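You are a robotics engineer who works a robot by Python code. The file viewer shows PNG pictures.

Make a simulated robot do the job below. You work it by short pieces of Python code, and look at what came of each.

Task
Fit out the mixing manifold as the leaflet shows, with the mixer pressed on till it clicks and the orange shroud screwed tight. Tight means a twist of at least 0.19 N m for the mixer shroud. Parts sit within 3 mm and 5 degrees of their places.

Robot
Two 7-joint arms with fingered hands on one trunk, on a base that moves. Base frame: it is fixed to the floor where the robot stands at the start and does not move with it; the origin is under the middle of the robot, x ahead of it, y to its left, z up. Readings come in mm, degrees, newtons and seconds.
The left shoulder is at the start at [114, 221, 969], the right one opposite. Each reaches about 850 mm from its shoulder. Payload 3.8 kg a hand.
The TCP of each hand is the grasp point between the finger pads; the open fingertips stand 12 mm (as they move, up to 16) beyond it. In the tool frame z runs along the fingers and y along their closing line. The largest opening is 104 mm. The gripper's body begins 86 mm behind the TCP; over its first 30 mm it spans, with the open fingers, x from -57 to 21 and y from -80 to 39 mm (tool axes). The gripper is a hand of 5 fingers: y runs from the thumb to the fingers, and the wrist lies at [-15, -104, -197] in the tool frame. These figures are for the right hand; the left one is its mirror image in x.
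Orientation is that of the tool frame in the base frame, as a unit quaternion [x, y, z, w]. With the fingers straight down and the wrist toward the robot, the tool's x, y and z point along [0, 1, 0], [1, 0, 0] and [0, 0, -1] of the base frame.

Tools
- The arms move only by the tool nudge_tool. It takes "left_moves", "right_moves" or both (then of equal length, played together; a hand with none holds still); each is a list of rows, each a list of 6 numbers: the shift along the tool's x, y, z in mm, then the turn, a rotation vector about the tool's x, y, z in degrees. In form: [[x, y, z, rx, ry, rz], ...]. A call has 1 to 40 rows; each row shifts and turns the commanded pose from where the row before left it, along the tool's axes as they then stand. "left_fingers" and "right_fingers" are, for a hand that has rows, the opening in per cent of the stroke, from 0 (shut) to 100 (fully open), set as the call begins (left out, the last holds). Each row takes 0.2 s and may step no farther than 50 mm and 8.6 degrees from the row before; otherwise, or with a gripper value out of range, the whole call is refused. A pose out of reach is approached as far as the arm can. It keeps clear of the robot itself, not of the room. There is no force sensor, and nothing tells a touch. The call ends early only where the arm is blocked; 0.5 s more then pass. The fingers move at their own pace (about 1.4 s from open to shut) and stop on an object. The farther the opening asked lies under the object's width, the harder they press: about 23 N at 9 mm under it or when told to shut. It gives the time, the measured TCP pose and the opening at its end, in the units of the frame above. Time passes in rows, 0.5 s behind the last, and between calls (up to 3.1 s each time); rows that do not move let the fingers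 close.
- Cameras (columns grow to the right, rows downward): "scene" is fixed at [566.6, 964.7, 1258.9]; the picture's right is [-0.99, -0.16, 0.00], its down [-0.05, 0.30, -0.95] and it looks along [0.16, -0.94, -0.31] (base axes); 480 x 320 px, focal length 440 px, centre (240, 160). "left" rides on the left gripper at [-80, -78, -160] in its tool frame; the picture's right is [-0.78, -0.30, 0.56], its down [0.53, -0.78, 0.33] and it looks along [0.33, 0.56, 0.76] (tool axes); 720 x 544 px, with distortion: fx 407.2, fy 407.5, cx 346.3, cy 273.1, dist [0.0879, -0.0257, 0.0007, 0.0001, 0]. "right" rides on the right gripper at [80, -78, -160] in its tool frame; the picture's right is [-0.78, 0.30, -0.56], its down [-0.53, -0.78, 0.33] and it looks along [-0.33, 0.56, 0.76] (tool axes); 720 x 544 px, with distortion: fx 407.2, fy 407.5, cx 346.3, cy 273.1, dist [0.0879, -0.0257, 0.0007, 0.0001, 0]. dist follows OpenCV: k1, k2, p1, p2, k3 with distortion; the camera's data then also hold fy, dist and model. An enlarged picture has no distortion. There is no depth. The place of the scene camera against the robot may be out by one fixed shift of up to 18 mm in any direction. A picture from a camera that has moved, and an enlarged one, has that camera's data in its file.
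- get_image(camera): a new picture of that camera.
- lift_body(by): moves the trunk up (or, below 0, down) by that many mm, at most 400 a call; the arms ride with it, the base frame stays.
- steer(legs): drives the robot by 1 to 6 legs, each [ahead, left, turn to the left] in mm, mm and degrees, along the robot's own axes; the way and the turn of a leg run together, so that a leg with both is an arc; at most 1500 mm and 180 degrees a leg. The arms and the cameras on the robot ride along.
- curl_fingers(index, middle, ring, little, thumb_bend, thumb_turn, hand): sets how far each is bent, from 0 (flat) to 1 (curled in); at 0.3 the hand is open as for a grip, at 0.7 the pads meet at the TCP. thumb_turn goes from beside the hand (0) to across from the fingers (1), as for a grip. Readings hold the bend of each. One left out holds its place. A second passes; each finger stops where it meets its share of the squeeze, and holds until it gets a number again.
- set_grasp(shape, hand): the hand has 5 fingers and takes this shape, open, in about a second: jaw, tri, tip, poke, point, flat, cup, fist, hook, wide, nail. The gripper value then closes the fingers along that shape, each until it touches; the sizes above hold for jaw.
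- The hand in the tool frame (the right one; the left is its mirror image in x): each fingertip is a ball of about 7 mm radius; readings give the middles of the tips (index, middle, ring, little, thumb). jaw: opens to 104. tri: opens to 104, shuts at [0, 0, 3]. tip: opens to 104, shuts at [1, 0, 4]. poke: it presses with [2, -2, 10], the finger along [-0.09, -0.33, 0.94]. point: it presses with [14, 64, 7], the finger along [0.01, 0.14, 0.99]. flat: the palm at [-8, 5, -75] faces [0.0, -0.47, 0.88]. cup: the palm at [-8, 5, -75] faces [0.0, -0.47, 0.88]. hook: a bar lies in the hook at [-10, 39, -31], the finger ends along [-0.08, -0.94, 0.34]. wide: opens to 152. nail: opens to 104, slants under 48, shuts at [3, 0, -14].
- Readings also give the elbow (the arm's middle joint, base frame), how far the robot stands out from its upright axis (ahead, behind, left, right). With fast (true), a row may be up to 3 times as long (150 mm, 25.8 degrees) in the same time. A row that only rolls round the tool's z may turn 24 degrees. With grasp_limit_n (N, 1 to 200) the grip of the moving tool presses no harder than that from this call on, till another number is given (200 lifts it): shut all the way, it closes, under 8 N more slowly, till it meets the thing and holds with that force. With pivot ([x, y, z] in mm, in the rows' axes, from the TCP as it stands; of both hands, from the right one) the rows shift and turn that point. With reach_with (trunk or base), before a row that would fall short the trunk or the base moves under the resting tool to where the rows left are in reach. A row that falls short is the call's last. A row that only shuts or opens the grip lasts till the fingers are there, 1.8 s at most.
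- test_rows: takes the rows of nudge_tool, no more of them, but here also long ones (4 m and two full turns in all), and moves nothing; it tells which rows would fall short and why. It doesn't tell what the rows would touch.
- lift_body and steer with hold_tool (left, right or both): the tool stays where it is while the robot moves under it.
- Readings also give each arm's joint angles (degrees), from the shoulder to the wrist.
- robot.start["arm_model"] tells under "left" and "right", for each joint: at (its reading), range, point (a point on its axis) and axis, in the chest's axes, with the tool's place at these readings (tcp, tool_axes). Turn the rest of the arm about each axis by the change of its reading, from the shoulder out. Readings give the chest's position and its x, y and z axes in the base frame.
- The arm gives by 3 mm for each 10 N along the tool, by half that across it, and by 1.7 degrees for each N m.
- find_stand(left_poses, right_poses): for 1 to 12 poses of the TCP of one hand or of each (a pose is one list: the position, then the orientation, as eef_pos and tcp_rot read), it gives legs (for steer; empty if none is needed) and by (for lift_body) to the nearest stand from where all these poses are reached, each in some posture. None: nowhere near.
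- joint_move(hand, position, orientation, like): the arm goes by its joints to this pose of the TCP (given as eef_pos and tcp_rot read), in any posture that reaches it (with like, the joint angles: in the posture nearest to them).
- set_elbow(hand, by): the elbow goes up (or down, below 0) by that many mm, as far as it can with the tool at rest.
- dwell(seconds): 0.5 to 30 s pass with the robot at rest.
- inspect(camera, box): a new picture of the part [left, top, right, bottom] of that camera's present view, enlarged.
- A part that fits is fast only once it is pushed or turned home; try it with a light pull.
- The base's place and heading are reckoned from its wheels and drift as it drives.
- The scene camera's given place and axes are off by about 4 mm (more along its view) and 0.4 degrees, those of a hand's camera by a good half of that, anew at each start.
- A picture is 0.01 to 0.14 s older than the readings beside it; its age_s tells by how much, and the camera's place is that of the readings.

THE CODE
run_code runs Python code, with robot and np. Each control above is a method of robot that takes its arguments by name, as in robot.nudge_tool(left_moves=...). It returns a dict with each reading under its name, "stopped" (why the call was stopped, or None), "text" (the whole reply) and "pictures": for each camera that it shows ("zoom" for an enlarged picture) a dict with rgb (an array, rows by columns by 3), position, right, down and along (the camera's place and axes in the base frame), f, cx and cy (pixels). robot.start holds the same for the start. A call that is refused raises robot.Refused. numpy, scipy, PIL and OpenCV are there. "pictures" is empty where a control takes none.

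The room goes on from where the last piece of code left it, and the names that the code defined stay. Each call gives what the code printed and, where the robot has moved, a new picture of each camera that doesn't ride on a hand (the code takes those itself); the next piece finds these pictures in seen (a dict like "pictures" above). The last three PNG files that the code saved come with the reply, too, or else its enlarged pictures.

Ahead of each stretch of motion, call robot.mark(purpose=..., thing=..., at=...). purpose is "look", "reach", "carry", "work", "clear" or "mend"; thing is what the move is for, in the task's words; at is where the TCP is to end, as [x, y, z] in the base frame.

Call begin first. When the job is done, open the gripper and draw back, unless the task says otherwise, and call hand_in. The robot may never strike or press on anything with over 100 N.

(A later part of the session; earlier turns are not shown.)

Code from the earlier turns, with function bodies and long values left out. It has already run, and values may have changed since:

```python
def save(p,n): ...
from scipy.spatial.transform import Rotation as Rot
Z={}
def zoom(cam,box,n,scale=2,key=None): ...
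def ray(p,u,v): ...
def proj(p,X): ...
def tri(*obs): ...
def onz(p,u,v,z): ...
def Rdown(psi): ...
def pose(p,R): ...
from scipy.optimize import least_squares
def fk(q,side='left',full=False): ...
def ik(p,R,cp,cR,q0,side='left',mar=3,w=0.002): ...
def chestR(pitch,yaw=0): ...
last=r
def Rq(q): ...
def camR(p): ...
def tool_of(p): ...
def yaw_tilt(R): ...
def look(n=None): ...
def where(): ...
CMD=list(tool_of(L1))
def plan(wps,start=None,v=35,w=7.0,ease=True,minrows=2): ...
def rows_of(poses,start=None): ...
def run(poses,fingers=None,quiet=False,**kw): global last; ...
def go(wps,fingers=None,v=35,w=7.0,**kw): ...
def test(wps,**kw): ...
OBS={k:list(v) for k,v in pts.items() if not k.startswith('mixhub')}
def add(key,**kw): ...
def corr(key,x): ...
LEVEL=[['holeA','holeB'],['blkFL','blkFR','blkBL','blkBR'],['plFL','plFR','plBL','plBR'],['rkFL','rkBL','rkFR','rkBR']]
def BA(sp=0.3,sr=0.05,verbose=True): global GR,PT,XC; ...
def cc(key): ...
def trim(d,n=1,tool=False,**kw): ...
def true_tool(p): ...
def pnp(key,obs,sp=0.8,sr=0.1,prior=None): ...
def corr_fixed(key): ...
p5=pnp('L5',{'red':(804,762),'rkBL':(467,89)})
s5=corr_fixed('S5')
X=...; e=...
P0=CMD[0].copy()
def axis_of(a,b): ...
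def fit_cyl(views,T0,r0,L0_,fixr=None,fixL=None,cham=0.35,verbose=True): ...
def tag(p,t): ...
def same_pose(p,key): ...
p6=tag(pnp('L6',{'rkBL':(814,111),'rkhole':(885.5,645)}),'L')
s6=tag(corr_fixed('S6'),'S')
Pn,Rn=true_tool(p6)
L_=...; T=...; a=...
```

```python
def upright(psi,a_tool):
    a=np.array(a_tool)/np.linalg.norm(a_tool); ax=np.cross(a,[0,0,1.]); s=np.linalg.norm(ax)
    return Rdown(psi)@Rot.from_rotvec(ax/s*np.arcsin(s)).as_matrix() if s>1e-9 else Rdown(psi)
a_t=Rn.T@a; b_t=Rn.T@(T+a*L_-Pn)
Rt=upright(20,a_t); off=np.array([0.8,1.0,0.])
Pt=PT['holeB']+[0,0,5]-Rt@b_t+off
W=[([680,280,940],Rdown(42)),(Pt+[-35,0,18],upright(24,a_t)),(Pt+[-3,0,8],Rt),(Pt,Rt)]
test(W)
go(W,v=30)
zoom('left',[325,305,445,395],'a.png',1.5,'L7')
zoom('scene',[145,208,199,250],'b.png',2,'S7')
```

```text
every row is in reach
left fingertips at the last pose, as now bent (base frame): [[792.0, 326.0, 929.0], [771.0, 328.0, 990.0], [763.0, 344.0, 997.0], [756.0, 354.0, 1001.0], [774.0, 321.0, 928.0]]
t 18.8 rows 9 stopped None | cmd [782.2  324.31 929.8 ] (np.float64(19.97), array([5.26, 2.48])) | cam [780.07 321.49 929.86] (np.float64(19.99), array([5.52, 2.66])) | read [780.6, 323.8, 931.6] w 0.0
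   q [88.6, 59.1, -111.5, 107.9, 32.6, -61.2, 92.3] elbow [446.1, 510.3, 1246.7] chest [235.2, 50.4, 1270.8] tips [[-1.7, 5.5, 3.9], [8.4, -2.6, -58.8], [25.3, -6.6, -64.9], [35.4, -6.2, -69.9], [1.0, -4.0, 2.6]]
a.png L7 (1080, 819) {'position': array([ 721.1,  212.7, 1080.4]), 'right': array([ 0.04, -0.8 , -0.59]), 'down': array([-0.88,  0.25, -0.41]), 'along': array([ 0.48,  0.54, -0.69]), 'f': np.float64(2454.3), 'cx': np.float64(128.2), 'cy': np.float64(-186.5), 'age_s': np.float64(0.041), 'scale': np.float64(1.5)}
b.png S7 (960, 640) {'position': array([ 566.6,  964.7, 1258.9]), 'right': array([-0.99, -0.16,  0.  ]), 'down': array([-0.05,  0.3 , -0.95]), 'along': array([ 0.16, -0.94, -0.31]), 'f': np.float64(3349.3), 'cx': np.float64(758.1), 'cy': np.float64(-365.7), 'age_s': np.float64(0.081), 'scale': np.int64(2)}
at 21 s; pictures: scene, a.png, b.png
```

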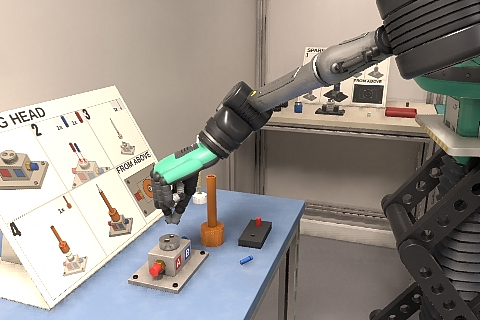

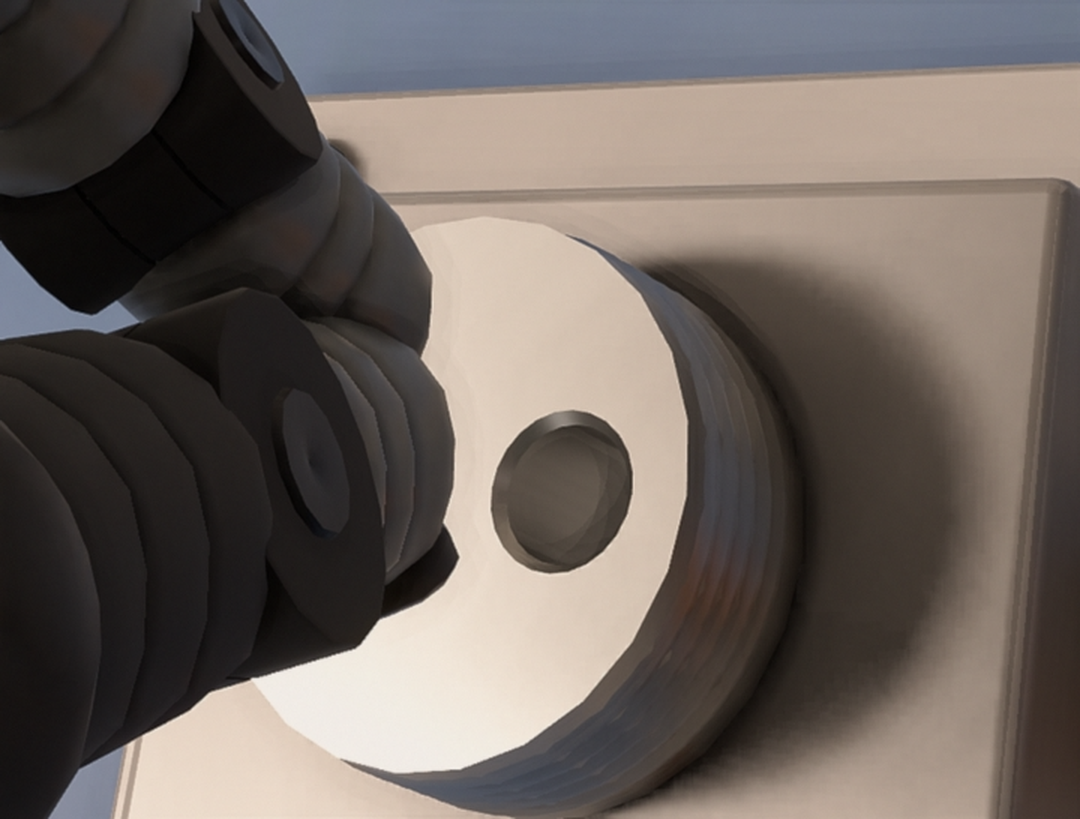

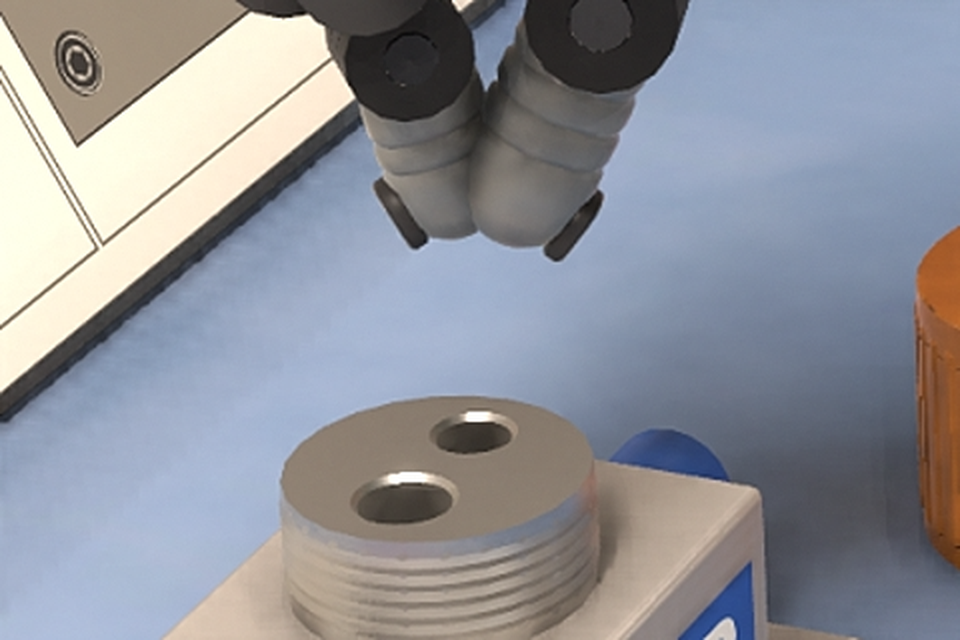

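```python
add('L7',holeB=(562,491.5))
zoom('scene',[228,247,266,273],'a.png',2,'S8')
L7=look('b.png')
zoom('scene',[180,190,320,300],'c.png',2,'S8w')
print(onz(corr_fixed('S8'),480,320,843.6))
```

```text
a.png S8 (960, 640) {'position': array([ 566.6,  964.7, 1258.9]), 'right': array([-0.99, -0.16,  0.  ]), 'down': array([-0.05,  0.3 , -0.95]), 'along': array([ 0.16, -0.94, -0.31]), 'f': np.float64(5410.4), 'cx': np.float64(153.8), 'cy': np.float64(-1070.8), 'age_s': np.float64(0.123), 'scale': np.int64(2)}
c.png S8w (960, 640) {'position': array([ 566.6,  964.7, 1258.9]), 'right': array([-0.99, -0.16,  0.  ]), 'down': array([-0.05,  0.3 , -0.95]), 'along': array([ 0.16, -0.94, -0.31]), 'f': np.float64(1278.8), 'cx': np.float64(210.9), 'cy': np.float64(-87.3), 'age_s': np.float64(0.112), 'scale': np.int64(2)}
[659.35 290.18 843.6 ]
at 24 s; pictures: a.png, b.png, c.png
```

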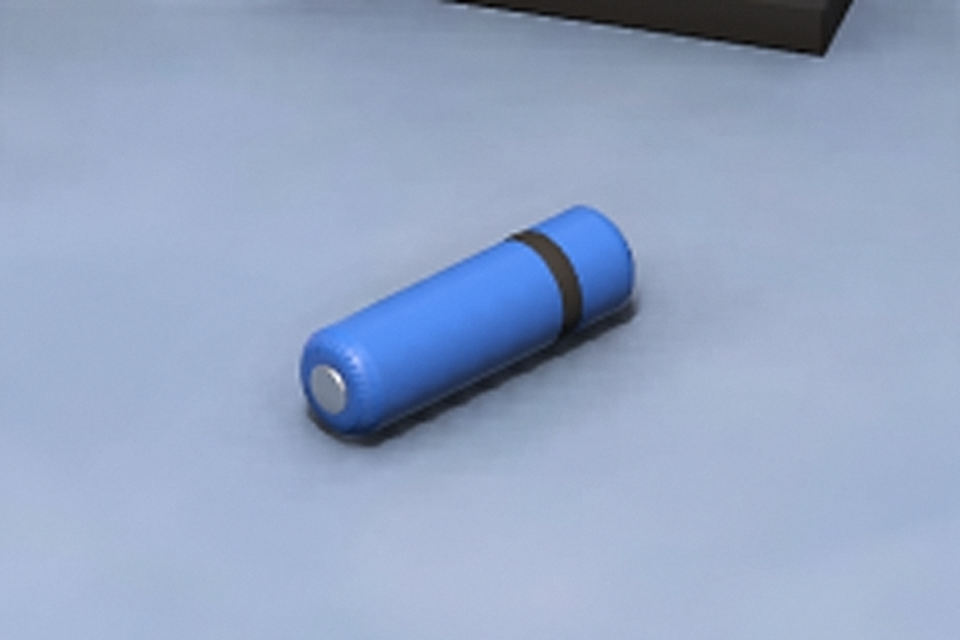

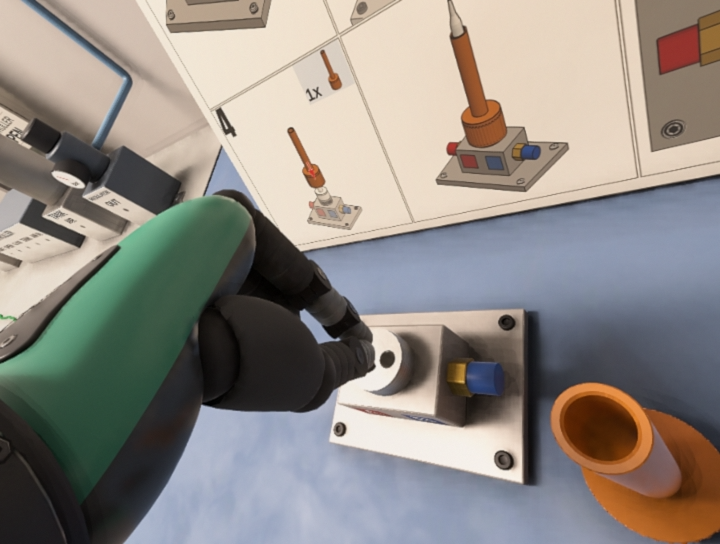

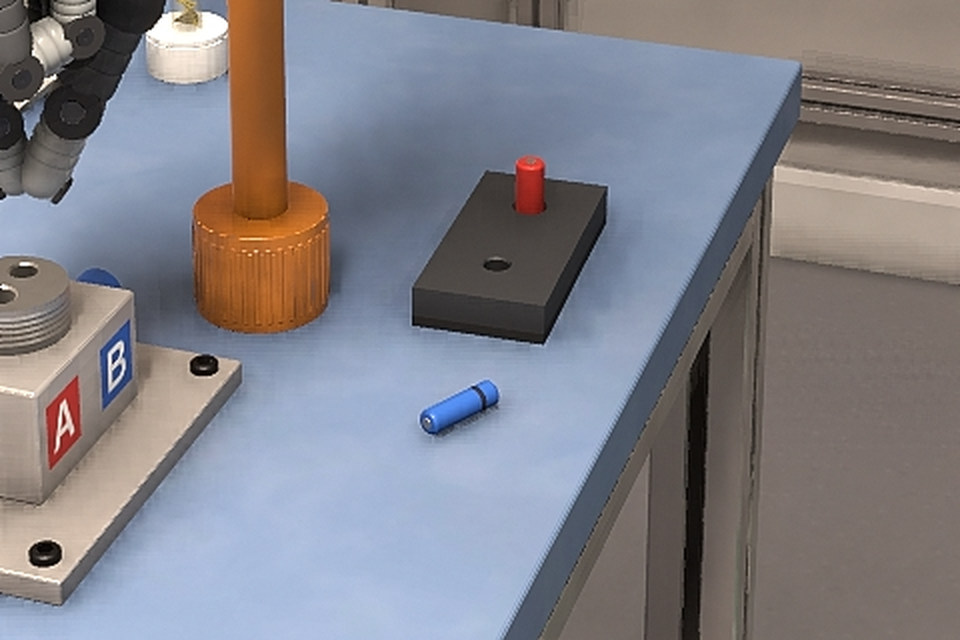

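```python
zoom('scene',[228,247,266,273],'a.png',2,'S9')
s9=tag(corr_fixed('S9'),'S')
def blue_mask(p):
    im=np.asarray(p['rgb']).astype(float); return (im[...,2]-im[...,0]>95)
for k in ('S8','S9'):
    m=blue_mask(Z[k]); yy,xx=np.nonzero(m); print(k,xx.mean(),yy.mean(),m.sum())
top=onz(s9,328,389,843.65); bot=onz(s9,592,254,843.65); print(top,bot,np.linalg.norm(top-bot),np.degrees(np.arctan2(*(top-bot)[1::-1])))
```

```text
a.png S9 (960, 640) {'position': array([ 566.6,  964.7, 1258.9]), 'right': array([-0.99, -0.16,  0.  ]), 'down': array([-0.05,  0.3 , -0.95]), 'along': array([ 0.16, -0.94, -0.31]), 'f': np.float64(5410.4), 'cx': np.float64(153.8), 'cy': np.float64(-1070.8), 'age_s': np.float64(0.106), 'scale': np.int64(2)}
S8 232.50145602795573 155.2941176470588 6868
S9 232.45052386495925 155.3242142025611 6872
[668.57 301.18 843.65] [652.69 279.96 843.65] 26.511678145433855 53.188147088464014
at 26 s; pictures: a.png
```

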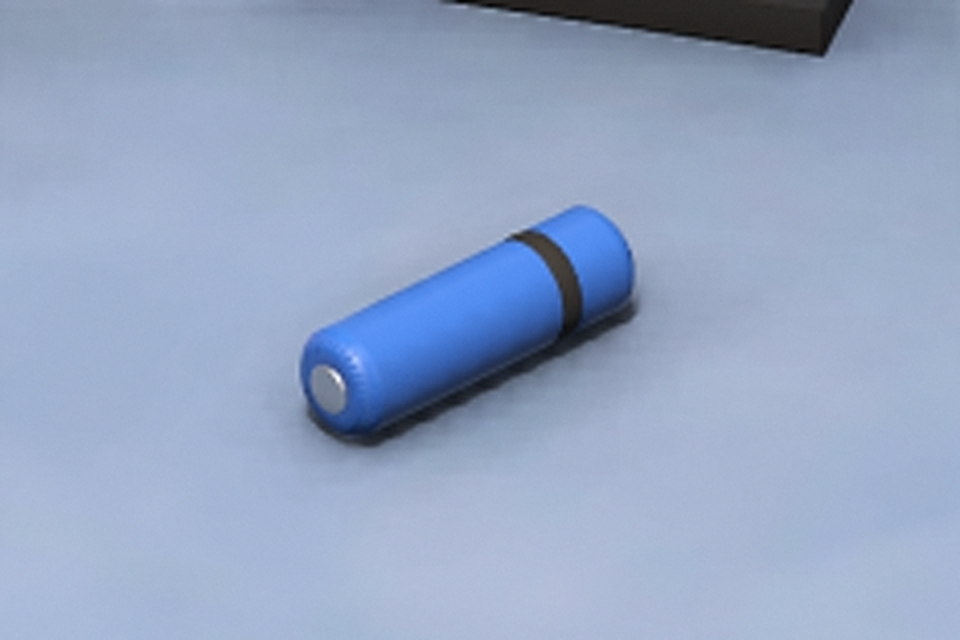

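```python
robot.mark(purpose='mend',thing='blue pin (dropped)',at=[665,296,835])
r=robot.set_grasp(shape='nail',hand='left'); print(r['left_fingertips'],r['left_bend'],r['left_width'])
W=[([740,320,940],Rdown(12)),([690,305,915],Rdown(0))]
go(W,fingers=18,v=22,grasp_limit_n=5)
zoom('left',[290,240,490,420],'a.png',1.5,'L10')
zoom('scene',[190,185,280,275],'b.png',2,'S10')
```

```text
[[0.5, 53.5, 3.7], [7.6, -4.1, -48.2], [25.4, -5.7, -58.9], [36.0, -8.1, -63.5], [1.1, -53.5, 3.0]] [0.33, 0.94, 0.98, 0.97, 0.36, 0.98] 93.5
t 29.5 rows 7 stopped None | cmd [690. 305. 915.] (np.float64(-0.0), array([0., 0.])) | cam [688.61 303.18 913.64] (np.float64(0.16), array([0.19, 0.28])) | read [687.8, 304.2, 916.4] w 23.4
   q [87.0, 72.4, -114.5, 122.5, 32.4, -50.2, 75.4] elbow [383.9, 541.5, 1249.2] chest [235.4, 50.5, 1274.2] tips [[-3.2, 17.5, -13.7], [10.0, -3.9, -46.5], [25.1, -6.8, -54.7], [36.0, -8.6, -62.3], [-1.9, -20.5, -15.8]]
a.png L10 (1080, 819) {'position': array([ 612.3,  221.7, 1073.5]), 'right': array([-0.29, -0.77, -0.56]), 'down': array([-0.78,  0.54, -0.33]), 'along': array([ 0.56,  0.34, -0.76]), 'f': np.float64(1249.8), 'cx': np.float64(228.0), 'cy': np.float64(101.4), 'age_s': np.float64(0.051), 'scale': np.float64(1.5)}
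b.png S10 (960, 640) {'position': array([ 566.6,  964.7, 1258.9]), 'right': array([-0.99, -0.16,  0.  ]), 'down': array([-0.05,  0.3 , -0.95]), 'along': array([ 0.16, -0.94, -0.31]), 'f': np.float64(1563.0), 'cx': np.float64(257.8), 'cy': np.float64(-88.9), 'age_s': np.float64(0.117), 'scale': np.int64(2)}
at 29 s; pictures: scene, a.png, b.png
```

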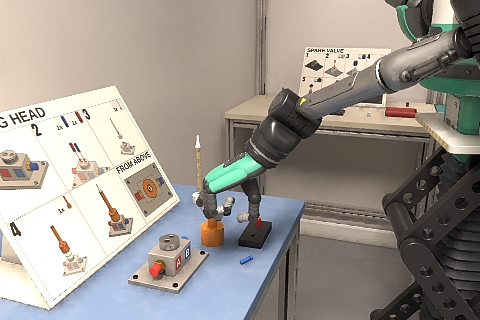

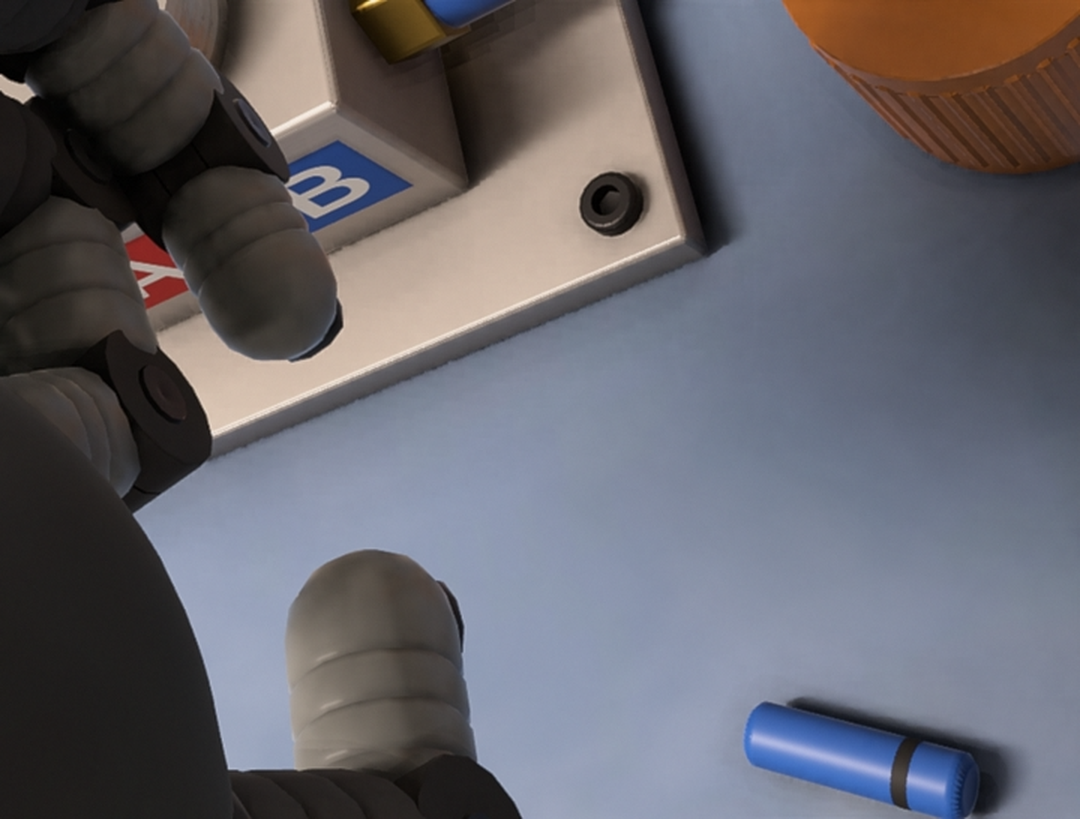

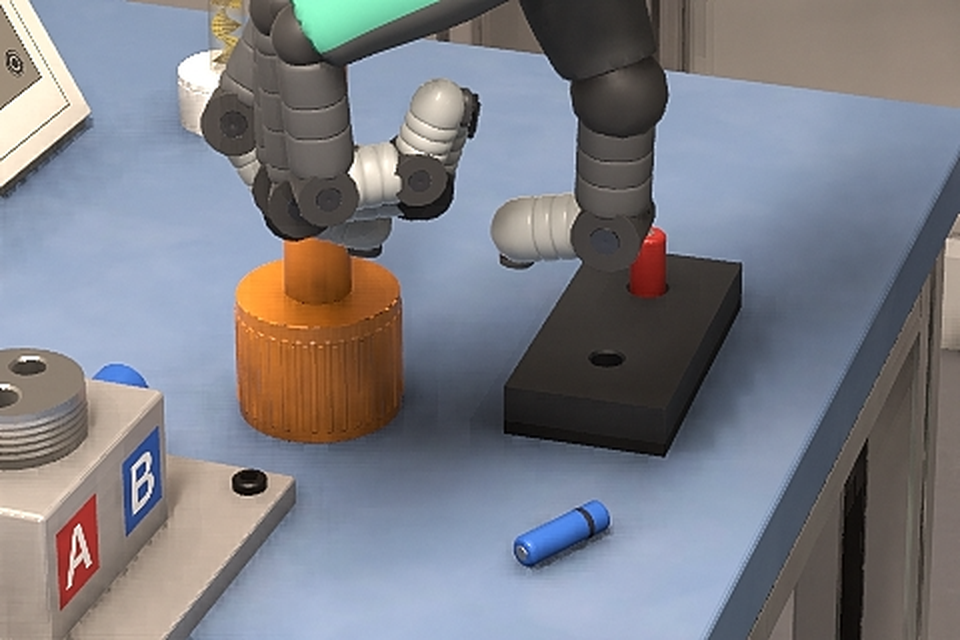

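```python
zoom('scene',[203,200,263,230],'a.png',2,'S10b')
zoom('left',[310,270,410,410],'b.png',1.5,'L10b')
zoom('left',[415,380,495,440],'c.png',1.5,'L10c')
```

```text
a.png S10b (960, 640) {'position': array([ 566.6,  964.7, 1258.9]), 'right': array([-0.99, -0.16,  0.  ]), 'down': array([-0.05,  0.3 , -0.95]), 'along': array([ 0.16, -0.94, -0.31]), 'f': np.float64(3516.8), 'cx': np.float64(296.0), 'cy': np.float64(-280.0), 'age_s': np.float64(0.117), 'scale': np.int64(2)}
b.png L10b (1080, 819) {'position': array([ 612.3,  221.7, 1073.5]), 'right': array([-0.29, -0.77, -0.56]), 'down': array([-0.78,  0.54, -0.33]), 'along': array([ 0.56,  0.34, -0.76]), 'f': np.float64(1606.5), 'cx': np.float64(306.0), 'cy': np.float64(12.2), 'age_s': np.float64(0.051), 'scale': np.float64(1.5)}
c.png L10c (1080, 819) {'position': array([ 612.3,  221.7, 1073.5]), 'right': array([-0.29, -0.77, -0.56]), 'down': array([-0.78,  0.54, -0.33]), 'along': array([ 0.56,  0.34, -0.76]), 'f': np.float64(3727.4), 'cx': np.float64(-618.7), 'cy': np.float64(-958.6), 'age_s': np.float64(0.051), 'scale': np.float64(1.5)}
at 29 s; pictures: a.png, b.png, c.png
```

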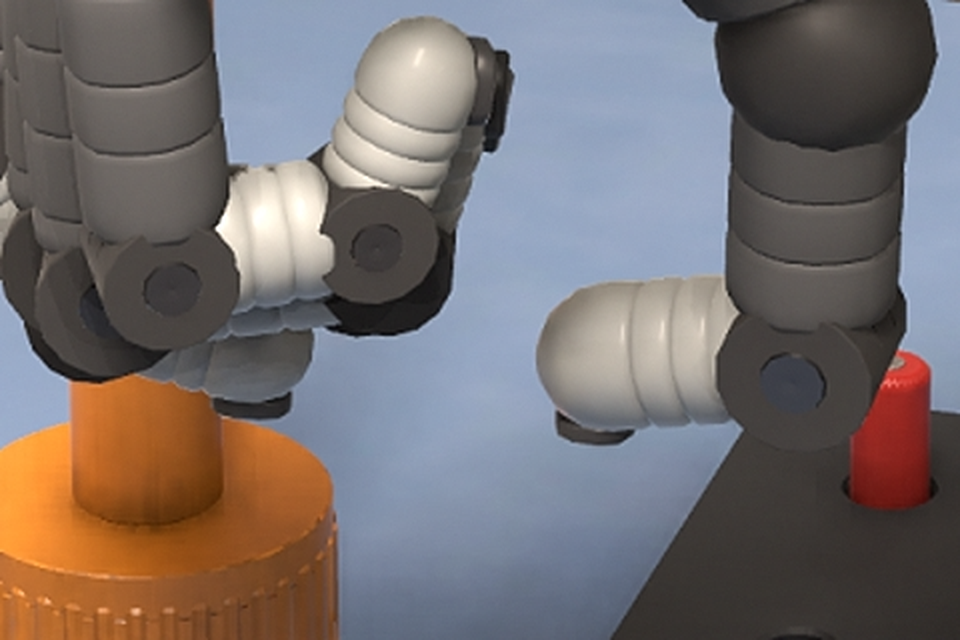

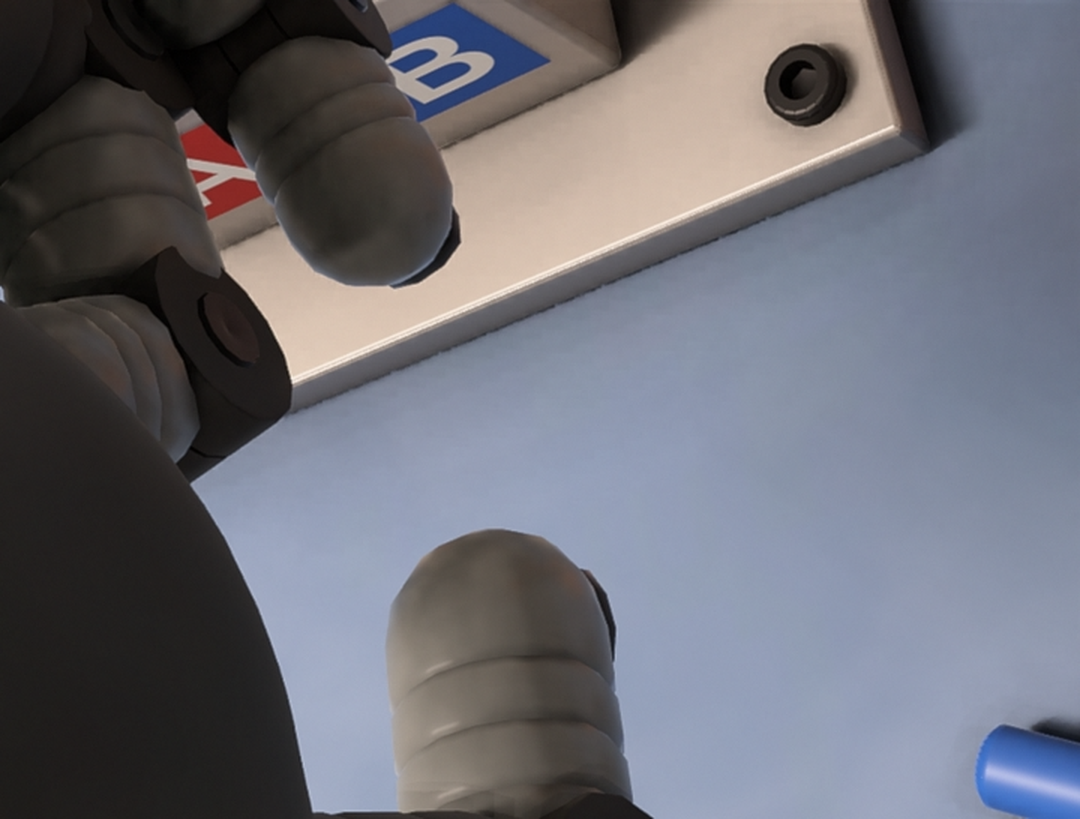

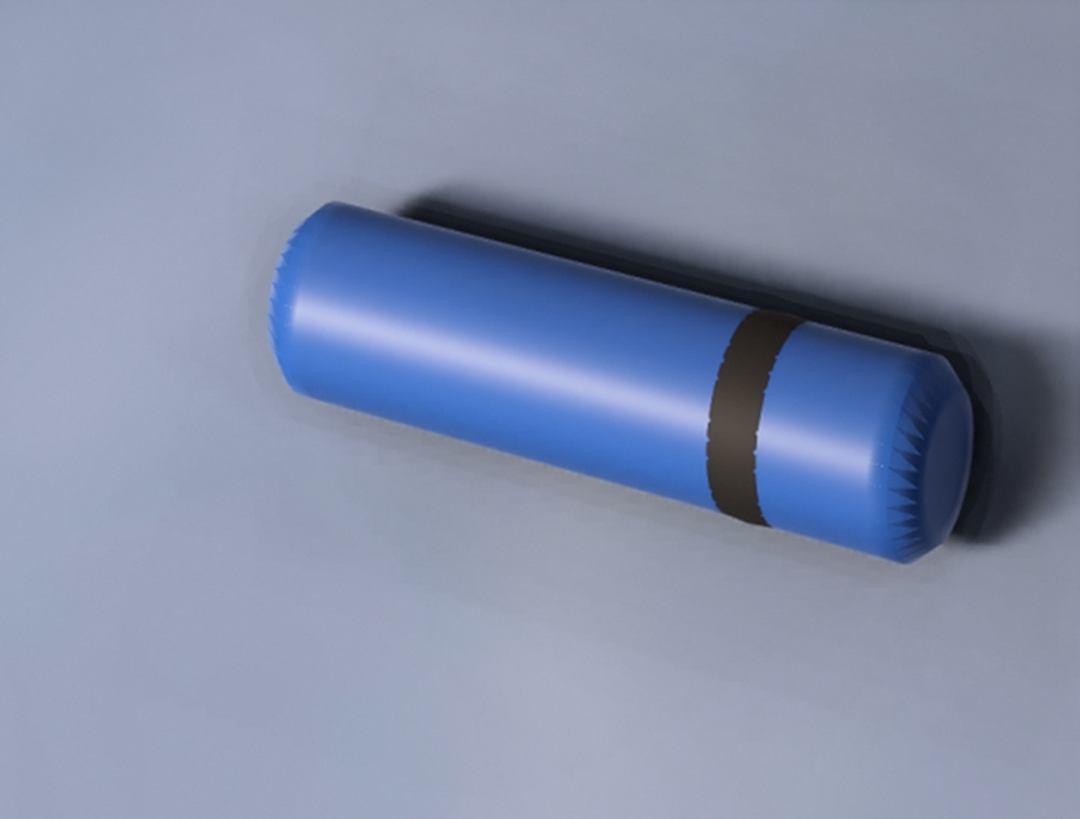

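```python
p10=tag(pnp('L10',{'plFR':(679,237),'blkFR':(333,104)}),'L')
p10c=same_pose(p10,'L10c')
def fit_lying(views,z,r=4.05,L=27):
    def f(x):
        T=np.r_[x[:2],z+x[3]];a=np.array([np.cos(x[2]),np.sin(x[2]),0]);res=[x[3]/0.3]
        for p,o in views:
            w=0.1 if p['tag']=='L' else 0.15
            for nm,X in (('top',T),('bot',T+a*L)):
                if nm in o:
                    dep=(X-p['position'])@p['along']; res+=list((proj(p,X)-o[nm])/p['scale']/p['f']*dep/(2*w))
            for uv in o.get('sil',[]):
                c,d=ray(p,*uv);n=np.cross(d,a);n/=np.linalg.norm(n);res.append((abs((c-T)@n)-r)/w)
        return np.array(res)
    s=least_squares(f,[668.6,301.2,np.radians(233),0]);print(s.x[:2],np.degrees(s.x[2]),s.x[3],np.round(s.fun,1));return np.r_[s.x[:2],z+s.x[3]],np.degrees(s.x[2])
Tb,azb=fit_lying([(p10c,dict(bot=(945,463),sil=[(345,203),(600,268),(900,344),(310,396),(600,479),(880,558)])),(s9,dict(top=(328,389),sil=[(400,293),(470,259),(560,215)]))],843.65)
def Ry(d): return Rot.from_euler('y',d,degrees=True).as_matrix()
psib=azb+90-360
Rpick=Rdown(psib)@Ry(-15); eb=np.array([np.cos(np.radians(azb)),np.sin(np.radians(azb)),0])
G=Tb+eb*5; G[2]=839.6+10.0
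mid=np.array([-2.5,-1.2,-14.7]); Ppick=G-Rpick@mid; print(psib,Ppick)
def Rside(haz,tilt):
    h=np.array([np.cos(np.radians(haz)),np.sin(np.radians(haz)),0]);u=np.array([0,0,1.]);c,s=np.cos(np.radians(tilt)),np.sin(np.radians(tilt))
    z=c*h-s*u;x=s*h+c*u;return np.array([x,np.cross(z,x),z]).T
cp=np.array([235.3,50.3,1273]);cR=chestR(2,0.25)
q,e=ik(Ppick,Rpick,cp,cR,np.array(last['left_joint angles']),w=0.02);print(np.round(q),e)
for haz in (0,15,30):
    for tl in (15,8):
        Ri=Rside(haz,tl); Pi=PT['holeB']+[0,0,16]-Ri@mid
        q1,e=ik(Pi,Ri,cp,cR,q,w=0.02);print(haz,tl,np.round(q1),round(e,1),'elbow',cp+cR@fk(q1,full=True)[2][3],'cam',Pi+Ri@[-85,-84,-171])
Ri=Rside(15,15); Pi=PT['holeB']+[0,0,16]-Ri@mid
test([(Ppick+[0,0,30],Rpick),(Ppick,Rpick),(Ppick+[0,0,60],Rpick),(Pi+[-40,0,40],Ri),(Pi,Ri)])
```

```text
pnp L10 [-0.48 -0.45  0.46 -0.02  0.01  0.01] res [ 1.6  0.1 -1.5 -0.1]
[668.39 300.81] 231.99430183261924 -0.34096836387316415 [-1.1 -0.4  0.3 -1.1 -0.9 -0.5 -1.2 -0.6 -0.5  0.8  0.4 -0.3 -0.3 -0.2]
-38.00569816738073 [665.4  295.03 834.75]
[ 56.  70. -89.  98. 107. -27. -28.] 0.07729926744406203
0 15 [ 55.  68. -95.  92.  55.  27. -68.] 0.0 elbow [ 379.47  532.05 1187.44] cam [610.86 407.96 874.57]
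0 8 [ 50.  66. -92.  89.  58.  34. -76.] 0.0 elbow [ 379.3   527.71 1174.89] cam [616.93 407.96 853.86]
15 15 [  50.   67.  -90.  100.  103.   28. -113.] 0.0 elbow [ 375.58  530.15 1177.42] cam [595.3  360.54 874.57]
15 8 [  44.   65.  -87.   97.   95.   34. -112.] 0.0 elbow [ 373.31  525.17 1162.66] cam [601.16 362.11 853.86]
30 15 [ 40.  63. -80. 104. -50. -40.  40.] 0.1 elbow [ 374.98  518.23 1149.12] cam [592.55 310.7  874.57]
30 8 [  39.   61.  -82.  101.  120.   46. -137.] 0.0 elbow [ 377.99  512.4  1140.36] cam [597.8  313.74 853.86]
every row is in reach
left fingertips at the last pose, as now bent (base frame): [[787.0, 308.0, 915.0], [754.0, 321.0, 935.0], [750.0, 323.0, 953.0], [746.0, 323.0, 965.0], [777.0, 344.0, 916.0]]
at 29 s; pictures: scene
```

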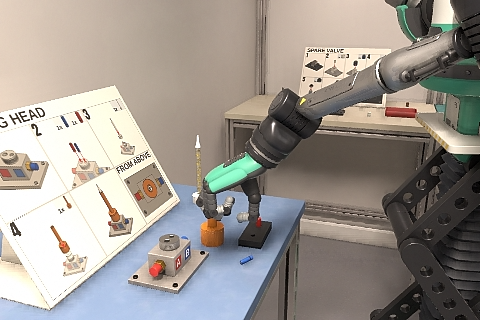

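```python
off=np.array([1.5,1.5,0.8])
robot.mark(purpose='mend',thing='blue pin (dropped)',at=[float(a) for a in Ppick])
go([(Ppick+off+[0,2,35],Rpick),(Ppick+off+[0,0,6],Rpick)],v=18)
zoom('left',[300,270,440,420],'a.png',1.5,'L11')
zoom('scene',[215,232,275,276],'b.png',2,'S11')
L11w=look('c.png'); Z['L11w']=L11w
```

```text
t 32.1 rows 10 stopped None | cmd [666.9  296.53 841.55] (np.float64(-38.01), array([ -9.13, -11.68])) | cam [665.09 297.99 841.44] (np.float64(-38.25), array([ -9.15, -11.55])) | read [664.5, 296.6, 842.9] w 19.0
   q [77.4, 69.6, -114.5, 98.9, 118.8, -21.4, -33.8] elbow [392.8, 537.6, 1229.1] chest [235.1, 50.4, 1274.2] tips [[-3.2, 17.5, -13.7], [10.0, -3.9, -46.5], [25.1, -6.8, -54.7], [36.0, -8.6, -62.3], [-1.8, -17.9, -14.5]]
a.png L11 (1080, 819) {'position': array([ 582.9,  316.3, 1017.3]), 'right': array([-0.79, -0.52, -0.34]), 'down': array([-0.34,  0.82, -0.46]), 'along': array([ 0.51, -0.24, -0.82]), 'f': np.float64(1501.2), 'cx': np.float64(273.3), 'cy': np.float64(11.4), 'age_s': np.float64(0.042), 'scale': np.float64(1.5)}
b.png S11 (960, 640) {'position': array([ 566.6,  964.7, 1258.9]), 'right': array([-0.99, -0.16,  0.  ]), 'down': array([-0.05,  0.3 , -0.95]), 'along': array([ 0.16, -0.94, -0.31]), 'f': np.float64(3197.1), 'cx': np.float64(203.6), 'cy': np.float64(-523.6), 'age_s': np.float64(0.109), 'scale': np.int64(2)}
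at 32 s; pictures: scene, a.png, b.png, c.png
```

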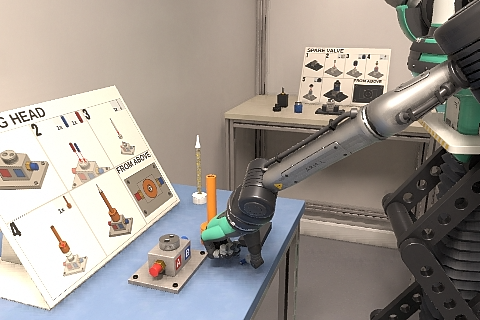

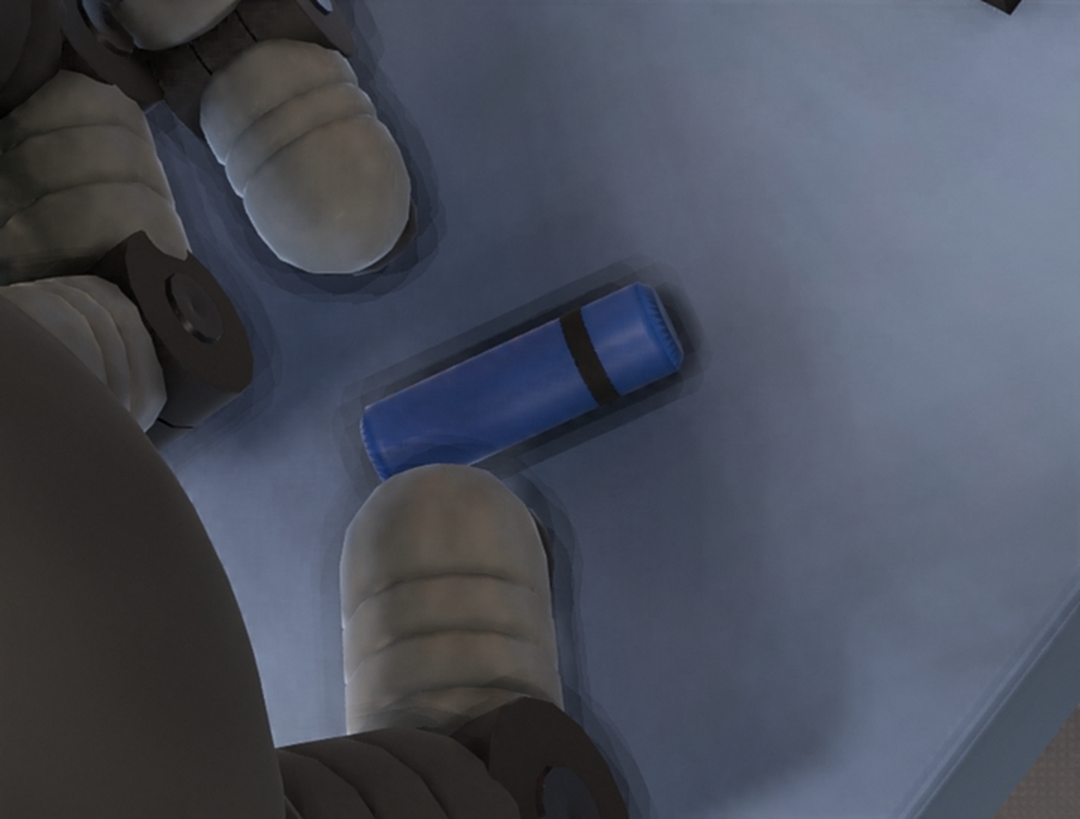

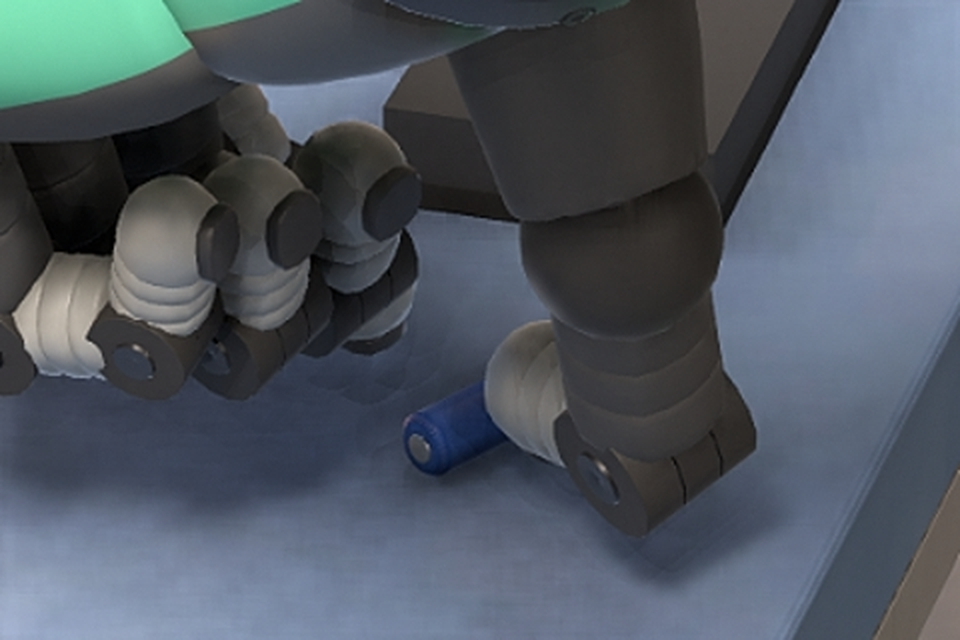

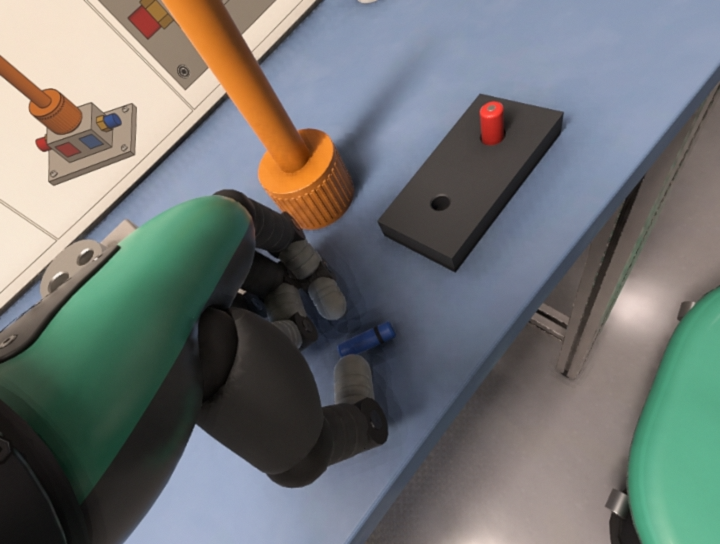

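```python
zoom('left',[365,85,575,280],'a.png',1.5,'L11r')
p=corr_fixed('L11r')
for n in ('red','rkBL','rkFL','rkFR','rkBR','rkhole','rkFLb'): print(n,proj(p,PT[n]))
p=corr_fixed('L11'); print(proj(p,Tb),proj(p,Tb+27*eb))
```

```text
a.png L11r (1080, 819) {'position': array([ 582.9,  316.3, 1017.3]), 'right': array([-0.79, -0.52, -0.34]), 'down': array([-0.34,  0.82, -0.46]), 'along': array([ 0.51, -0.24, -0.82]), 'f': np.float64(1160.0), 'cx': np.float64(15.7), 'cy': np.float64(526.8), 'age_s': np.float64(0.042), 'scale': np.float64(1.5)}
red [650.89  76.33]
rkBL [174.34 543.75]
rkFL [492.07 700.85]
rkFR [944.47  99.64]
rkBR [601.99  15.98]
rkhole [441.98 467.06]
rkFLb [506.45 762.56]
[403.31 423.69] [693.94 290.07]
at 32 s; pictures: a.png
```

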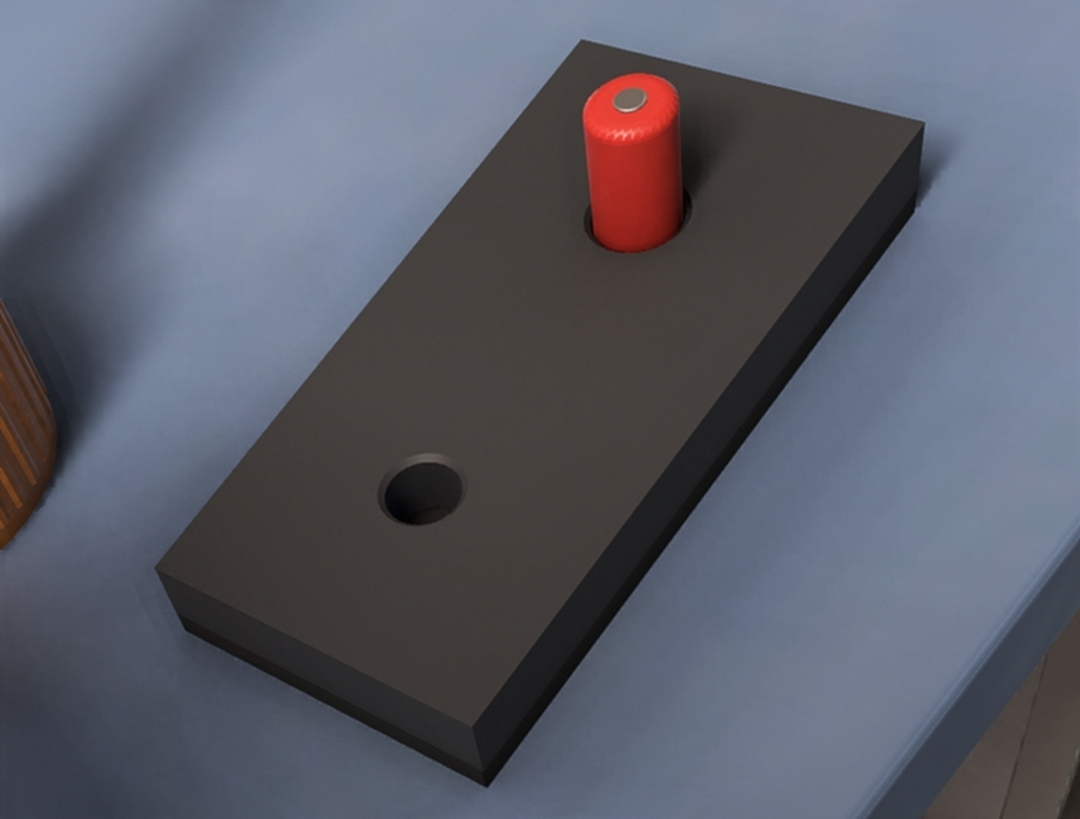

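```python
add('L11r',red=(629.5,100),rkBL=(155,568),rkFL=(473,728),rkFR=(925,123),rkBR=(582,40),rkhole=(422.5,489),rkFLb=(487,787))
add('L6',rkBL=(814,111),rkhole=(885.5,645)); add('S8w',rkhole=(497,264))
add('L10',plFR=(679,237),blkFR=(333,104)); add('L7',blkBR=(1062,182))
add('L10c',bluebot=(945,463)); add('L11',bluebot=(668,324))
add('L11',idx11=(327,190),thb11=(443,565))
OBS.pop('idx11');OBS.pop('thb11')
LEVEL[3].append('rkhole')
BA(sp=1.0,sr=0.12)
s11=tag(corr_fixed('S11'),'S'); s9=tag(corr_fixed('S9'),'S'); p11=tag(cc('L11'),'L'); p10c=tag(cc('L10c'),'L')
TZ=(PT['rkFLb'][2]+PT['plFLb'][2])/2; print('table',TZ,PT['rkFLb'][2])
Tb,azb=fit_lying([(p10c,dict(bot=(945,463),sil=[(345,203),(600,268),(900,344),(310,396),(600,479),(880,558)])),(p11,dict(bot=(668,324),sil=[(380,401),(500,346),(630,286),(500,452),(660,380)])),(s9,dict(top=(328,389),sil=[(400,293),(470,259),(560,215)]))],PT['rkFLb'][2]+4.05)
eb=np.array([np.cos(np.radians(azb)),np.sin(np.radians(azb)),0]); nb=np.cross([0,0,1],eb)
Pn,Rn=true_tool(p11); print(Pn,yaw_tilt(Rn))
for n,tp,uv in (('idx',last['left_fingertips'][0],(327,190)),('thb',last['left_fingertips'][4],(443,565))):
    X=Pn+Rn@tp; print(n,'along',(X-Tb)@eb,'across',(X-Tb)@nb,'up',X[2]-Tb[2]+4.05,proj(p11,X),uv,proj(s11,X))
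```

```text
cost 37.8 S [ 2.89 12.27  2.24  0.03  0.31  0.22] L [ 0.26  2.55  1.3  -0.03  0.   -0.03] R [ 1.42 -0.55 -0.19  0.03  0.13  0.06] odo [-1.33 -0.8   0.25]
[[-0.47  0.19  0.35  0.01  0.01  0.02]
 [-0.31 -1.6   0.13 -0.07 -0.01 -0.08]
 [ 0.39  0.01  0.25 -0.02 -0.03  0.01]
 [-0.02 -0.81 -0.26  0.07 -0.02  0.02]
 [-0.23  0.25 -0.62 -0.04  0.01  0.02]
 [-0.63  0.4   0.37  0.01  0.03  0.02]
 [-0.24 -0.43 -0.19 -0.03  0.01  0.01]
 [ 0.02  0.92  0.66  0.06 -0.   -0.  ]
 [-0.21  0.12 -0.68 -0.04  0.05  0.03]
 [ 0.15 -0.15  0.23 -0.01 -0.03 -0.02]]
holeA [786.82 341.26 897.56] maxres 0.06 
holeB [784.15 325.37 897.51] maxres 0.25 
blkFL [767.96 368.45 882.87] maxres 0.51 
blkFR [757.09 307.01 883.  ] maxres 0.29 
blkBL [813.67 360.71 882.96] maxres 0.17 
plFL [752.27 402.01 847.16] maxres 0.48 
plFLb [752.08 401.82 840.03] maxres 0.05 
plFR [731.03 280.87 847.17] maxres 0.29 
plBL [839.78 386.88 847.15] maxres 0.23 
blue [659.81 216.35 870.38] maxres 0.09 
red [653.95 172.7  870.42] maxres 0.10 
rkFL [641.08 241.98 853.1 ] maxres 0.23 
rkFLb [641.15 241.9  839.34] maxres 0.18 
rkBL [684.62 236.07 853.12] maxres 0.21 
rkFR [629.18 152.67 853.06] maxres 0.18 
rkBR [672.82 146.29 852.91] maxres 0.74 
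shtop [736.14 227.79 973.02] maxres 0.05 
mixtip [808.18  41.86 999.29] maxres 0.14 
blkBR [803.03 298.84 883.05] maxres 0.54 
plBR [818.82 265.33 847.11] maxres 0.21 
idx2 [672.62 230.34 939.79] maxres 0.37 [ 1.28  0.19 -0.1 ]
thb2 [647.44 194.16 940.82] maxres 0.43 [ 1.    1.39 -0.07]
mixhub [808.16  42.25 856.9 ] maxres 0.41 
idx3 [670.51 234.19 867.15] maxres 0.16 
thb3 [645.21 199.01 867.85] maxres 0.45 
rkhole [659.79 216.15 853.08] maxres 0.12 
bluebot [652.76 280.11 842.63] maxres 0.00 
table 839.6857820449313 839.3378228949769
[669.35 301.33] 231.78772796071456 -0.29407104545486923 [-1.  -0.5  0.3 -1.4 -1.  -0.5 -0.9 -0.5 -0.5 -0.1 -0.6  0.1 -0.2 -0.3 -1.3 -0.6  0.7  0.3 -0.6 -0.5 -0.4]
[664.76 296.05 841.61] (np.float64(-38.34), array([ -9.17, -11.61]))
idx along 6.579020425801035 across 17.157183044149537 up 16.632394238771827 [335.15 197.29] (327, 190) [364.54 283.44]
thb along 4.941872267662644 across -18.239364178213897 up 17.037598685070908 [446.35 592.45] (443, 565) [557.22 396.45]
at 32 s; pictures: none, as the robot has not moved
```

```python
d=np.array([0,0,-7.3])-0.5*eb+0.5*nb
trim(d,n=3)
trim([0,0,0],fingers=0,grasp_limit_n=5)
zoom('left',[300,270,440,420],'a.png',1.5,'L12')
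zoom('scene',[215,232,275,276],'b.png',2,'S12')
```

```text
t 32.9 rows 3 stopped None | cmd [667.6  296.62 834.25] (np.float64(-38.01), array([ -9.13, -11.68])) | cam [665.69 298.92 833.51] (np.float64(-38.3), array([ -9.19, -11.57])) | read [666.4, 297.5, 835.5] w 19.0
   q [75.7, 68.8, -113.4, 97.4, 120.5, -21.2, -36.0] elbow [396.9, 530.8, 1228.0] chest [235.3, 50.5, 1274.2] tips [[-3.2, 17.5, -13.7], [10.0, -3.9, -46.5], [25.1, -6.8, -54.7], [36.0, -8.6, -62.3], [-1.8, -17.9, -14.5]]
t 34.6 rows 1 stopped None | cmd [667.6  296.62 834.25] (np.float64(-38.01), array([ -9.13, -11.68])) | cam [665.45 298.75 833.49] (np.float64(-38.3), array([ -9.2 , -11.57])) | read [666.2, 297.3, 835.5] w 2.5
   q [75.7, 68.8, -113.5, 97.4, 120.4, -21.2, -35.9] elbow [396.9, 530.8, 1228.0] chest [235.3, 50.4, 1274.2] tips [[-3.2, 6.0, -13.8], [8.2, -4.0, -51.9], [24.8, -6.6, -60.1], [36.4, -8.5, -66.1], [-3.5, -11.4, -15.0]]
a.png L12 (1080, 819) {'position': array([ 583.4,  317.2, 1009.4]), 'right': array([-0.79, -0.52, -0.34]), 'down': array([-0.34,  0.82, -0.46]), 'along': array([ 0.51, -0.25, -0.82]), 'f': np.float64(1501.2), 'cx': np.float64(273.3), 'cy': np.float64(11.4), 'age_s': np.float64(0.03), 'scale': np.float64(1.5)}
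b.png S12 (960, 640) {'position': array([ 566.6,  964.7, 1258.9]), 'right': array([-0.99, -0.16,  0.  ]), 'down': array([-0.05,  0.3 , -0.95]), 'along': array([ 0.16, -0.94, -0.31]), 'f': np.float64(3197.1), 'cx': np.float64(203.6), 'cy': np.float64(-523.6), 'age_s': np.float64(0.097), 'scale': np.int64(2)}
at 35 s; pictures: scene, a.png, b.png
```

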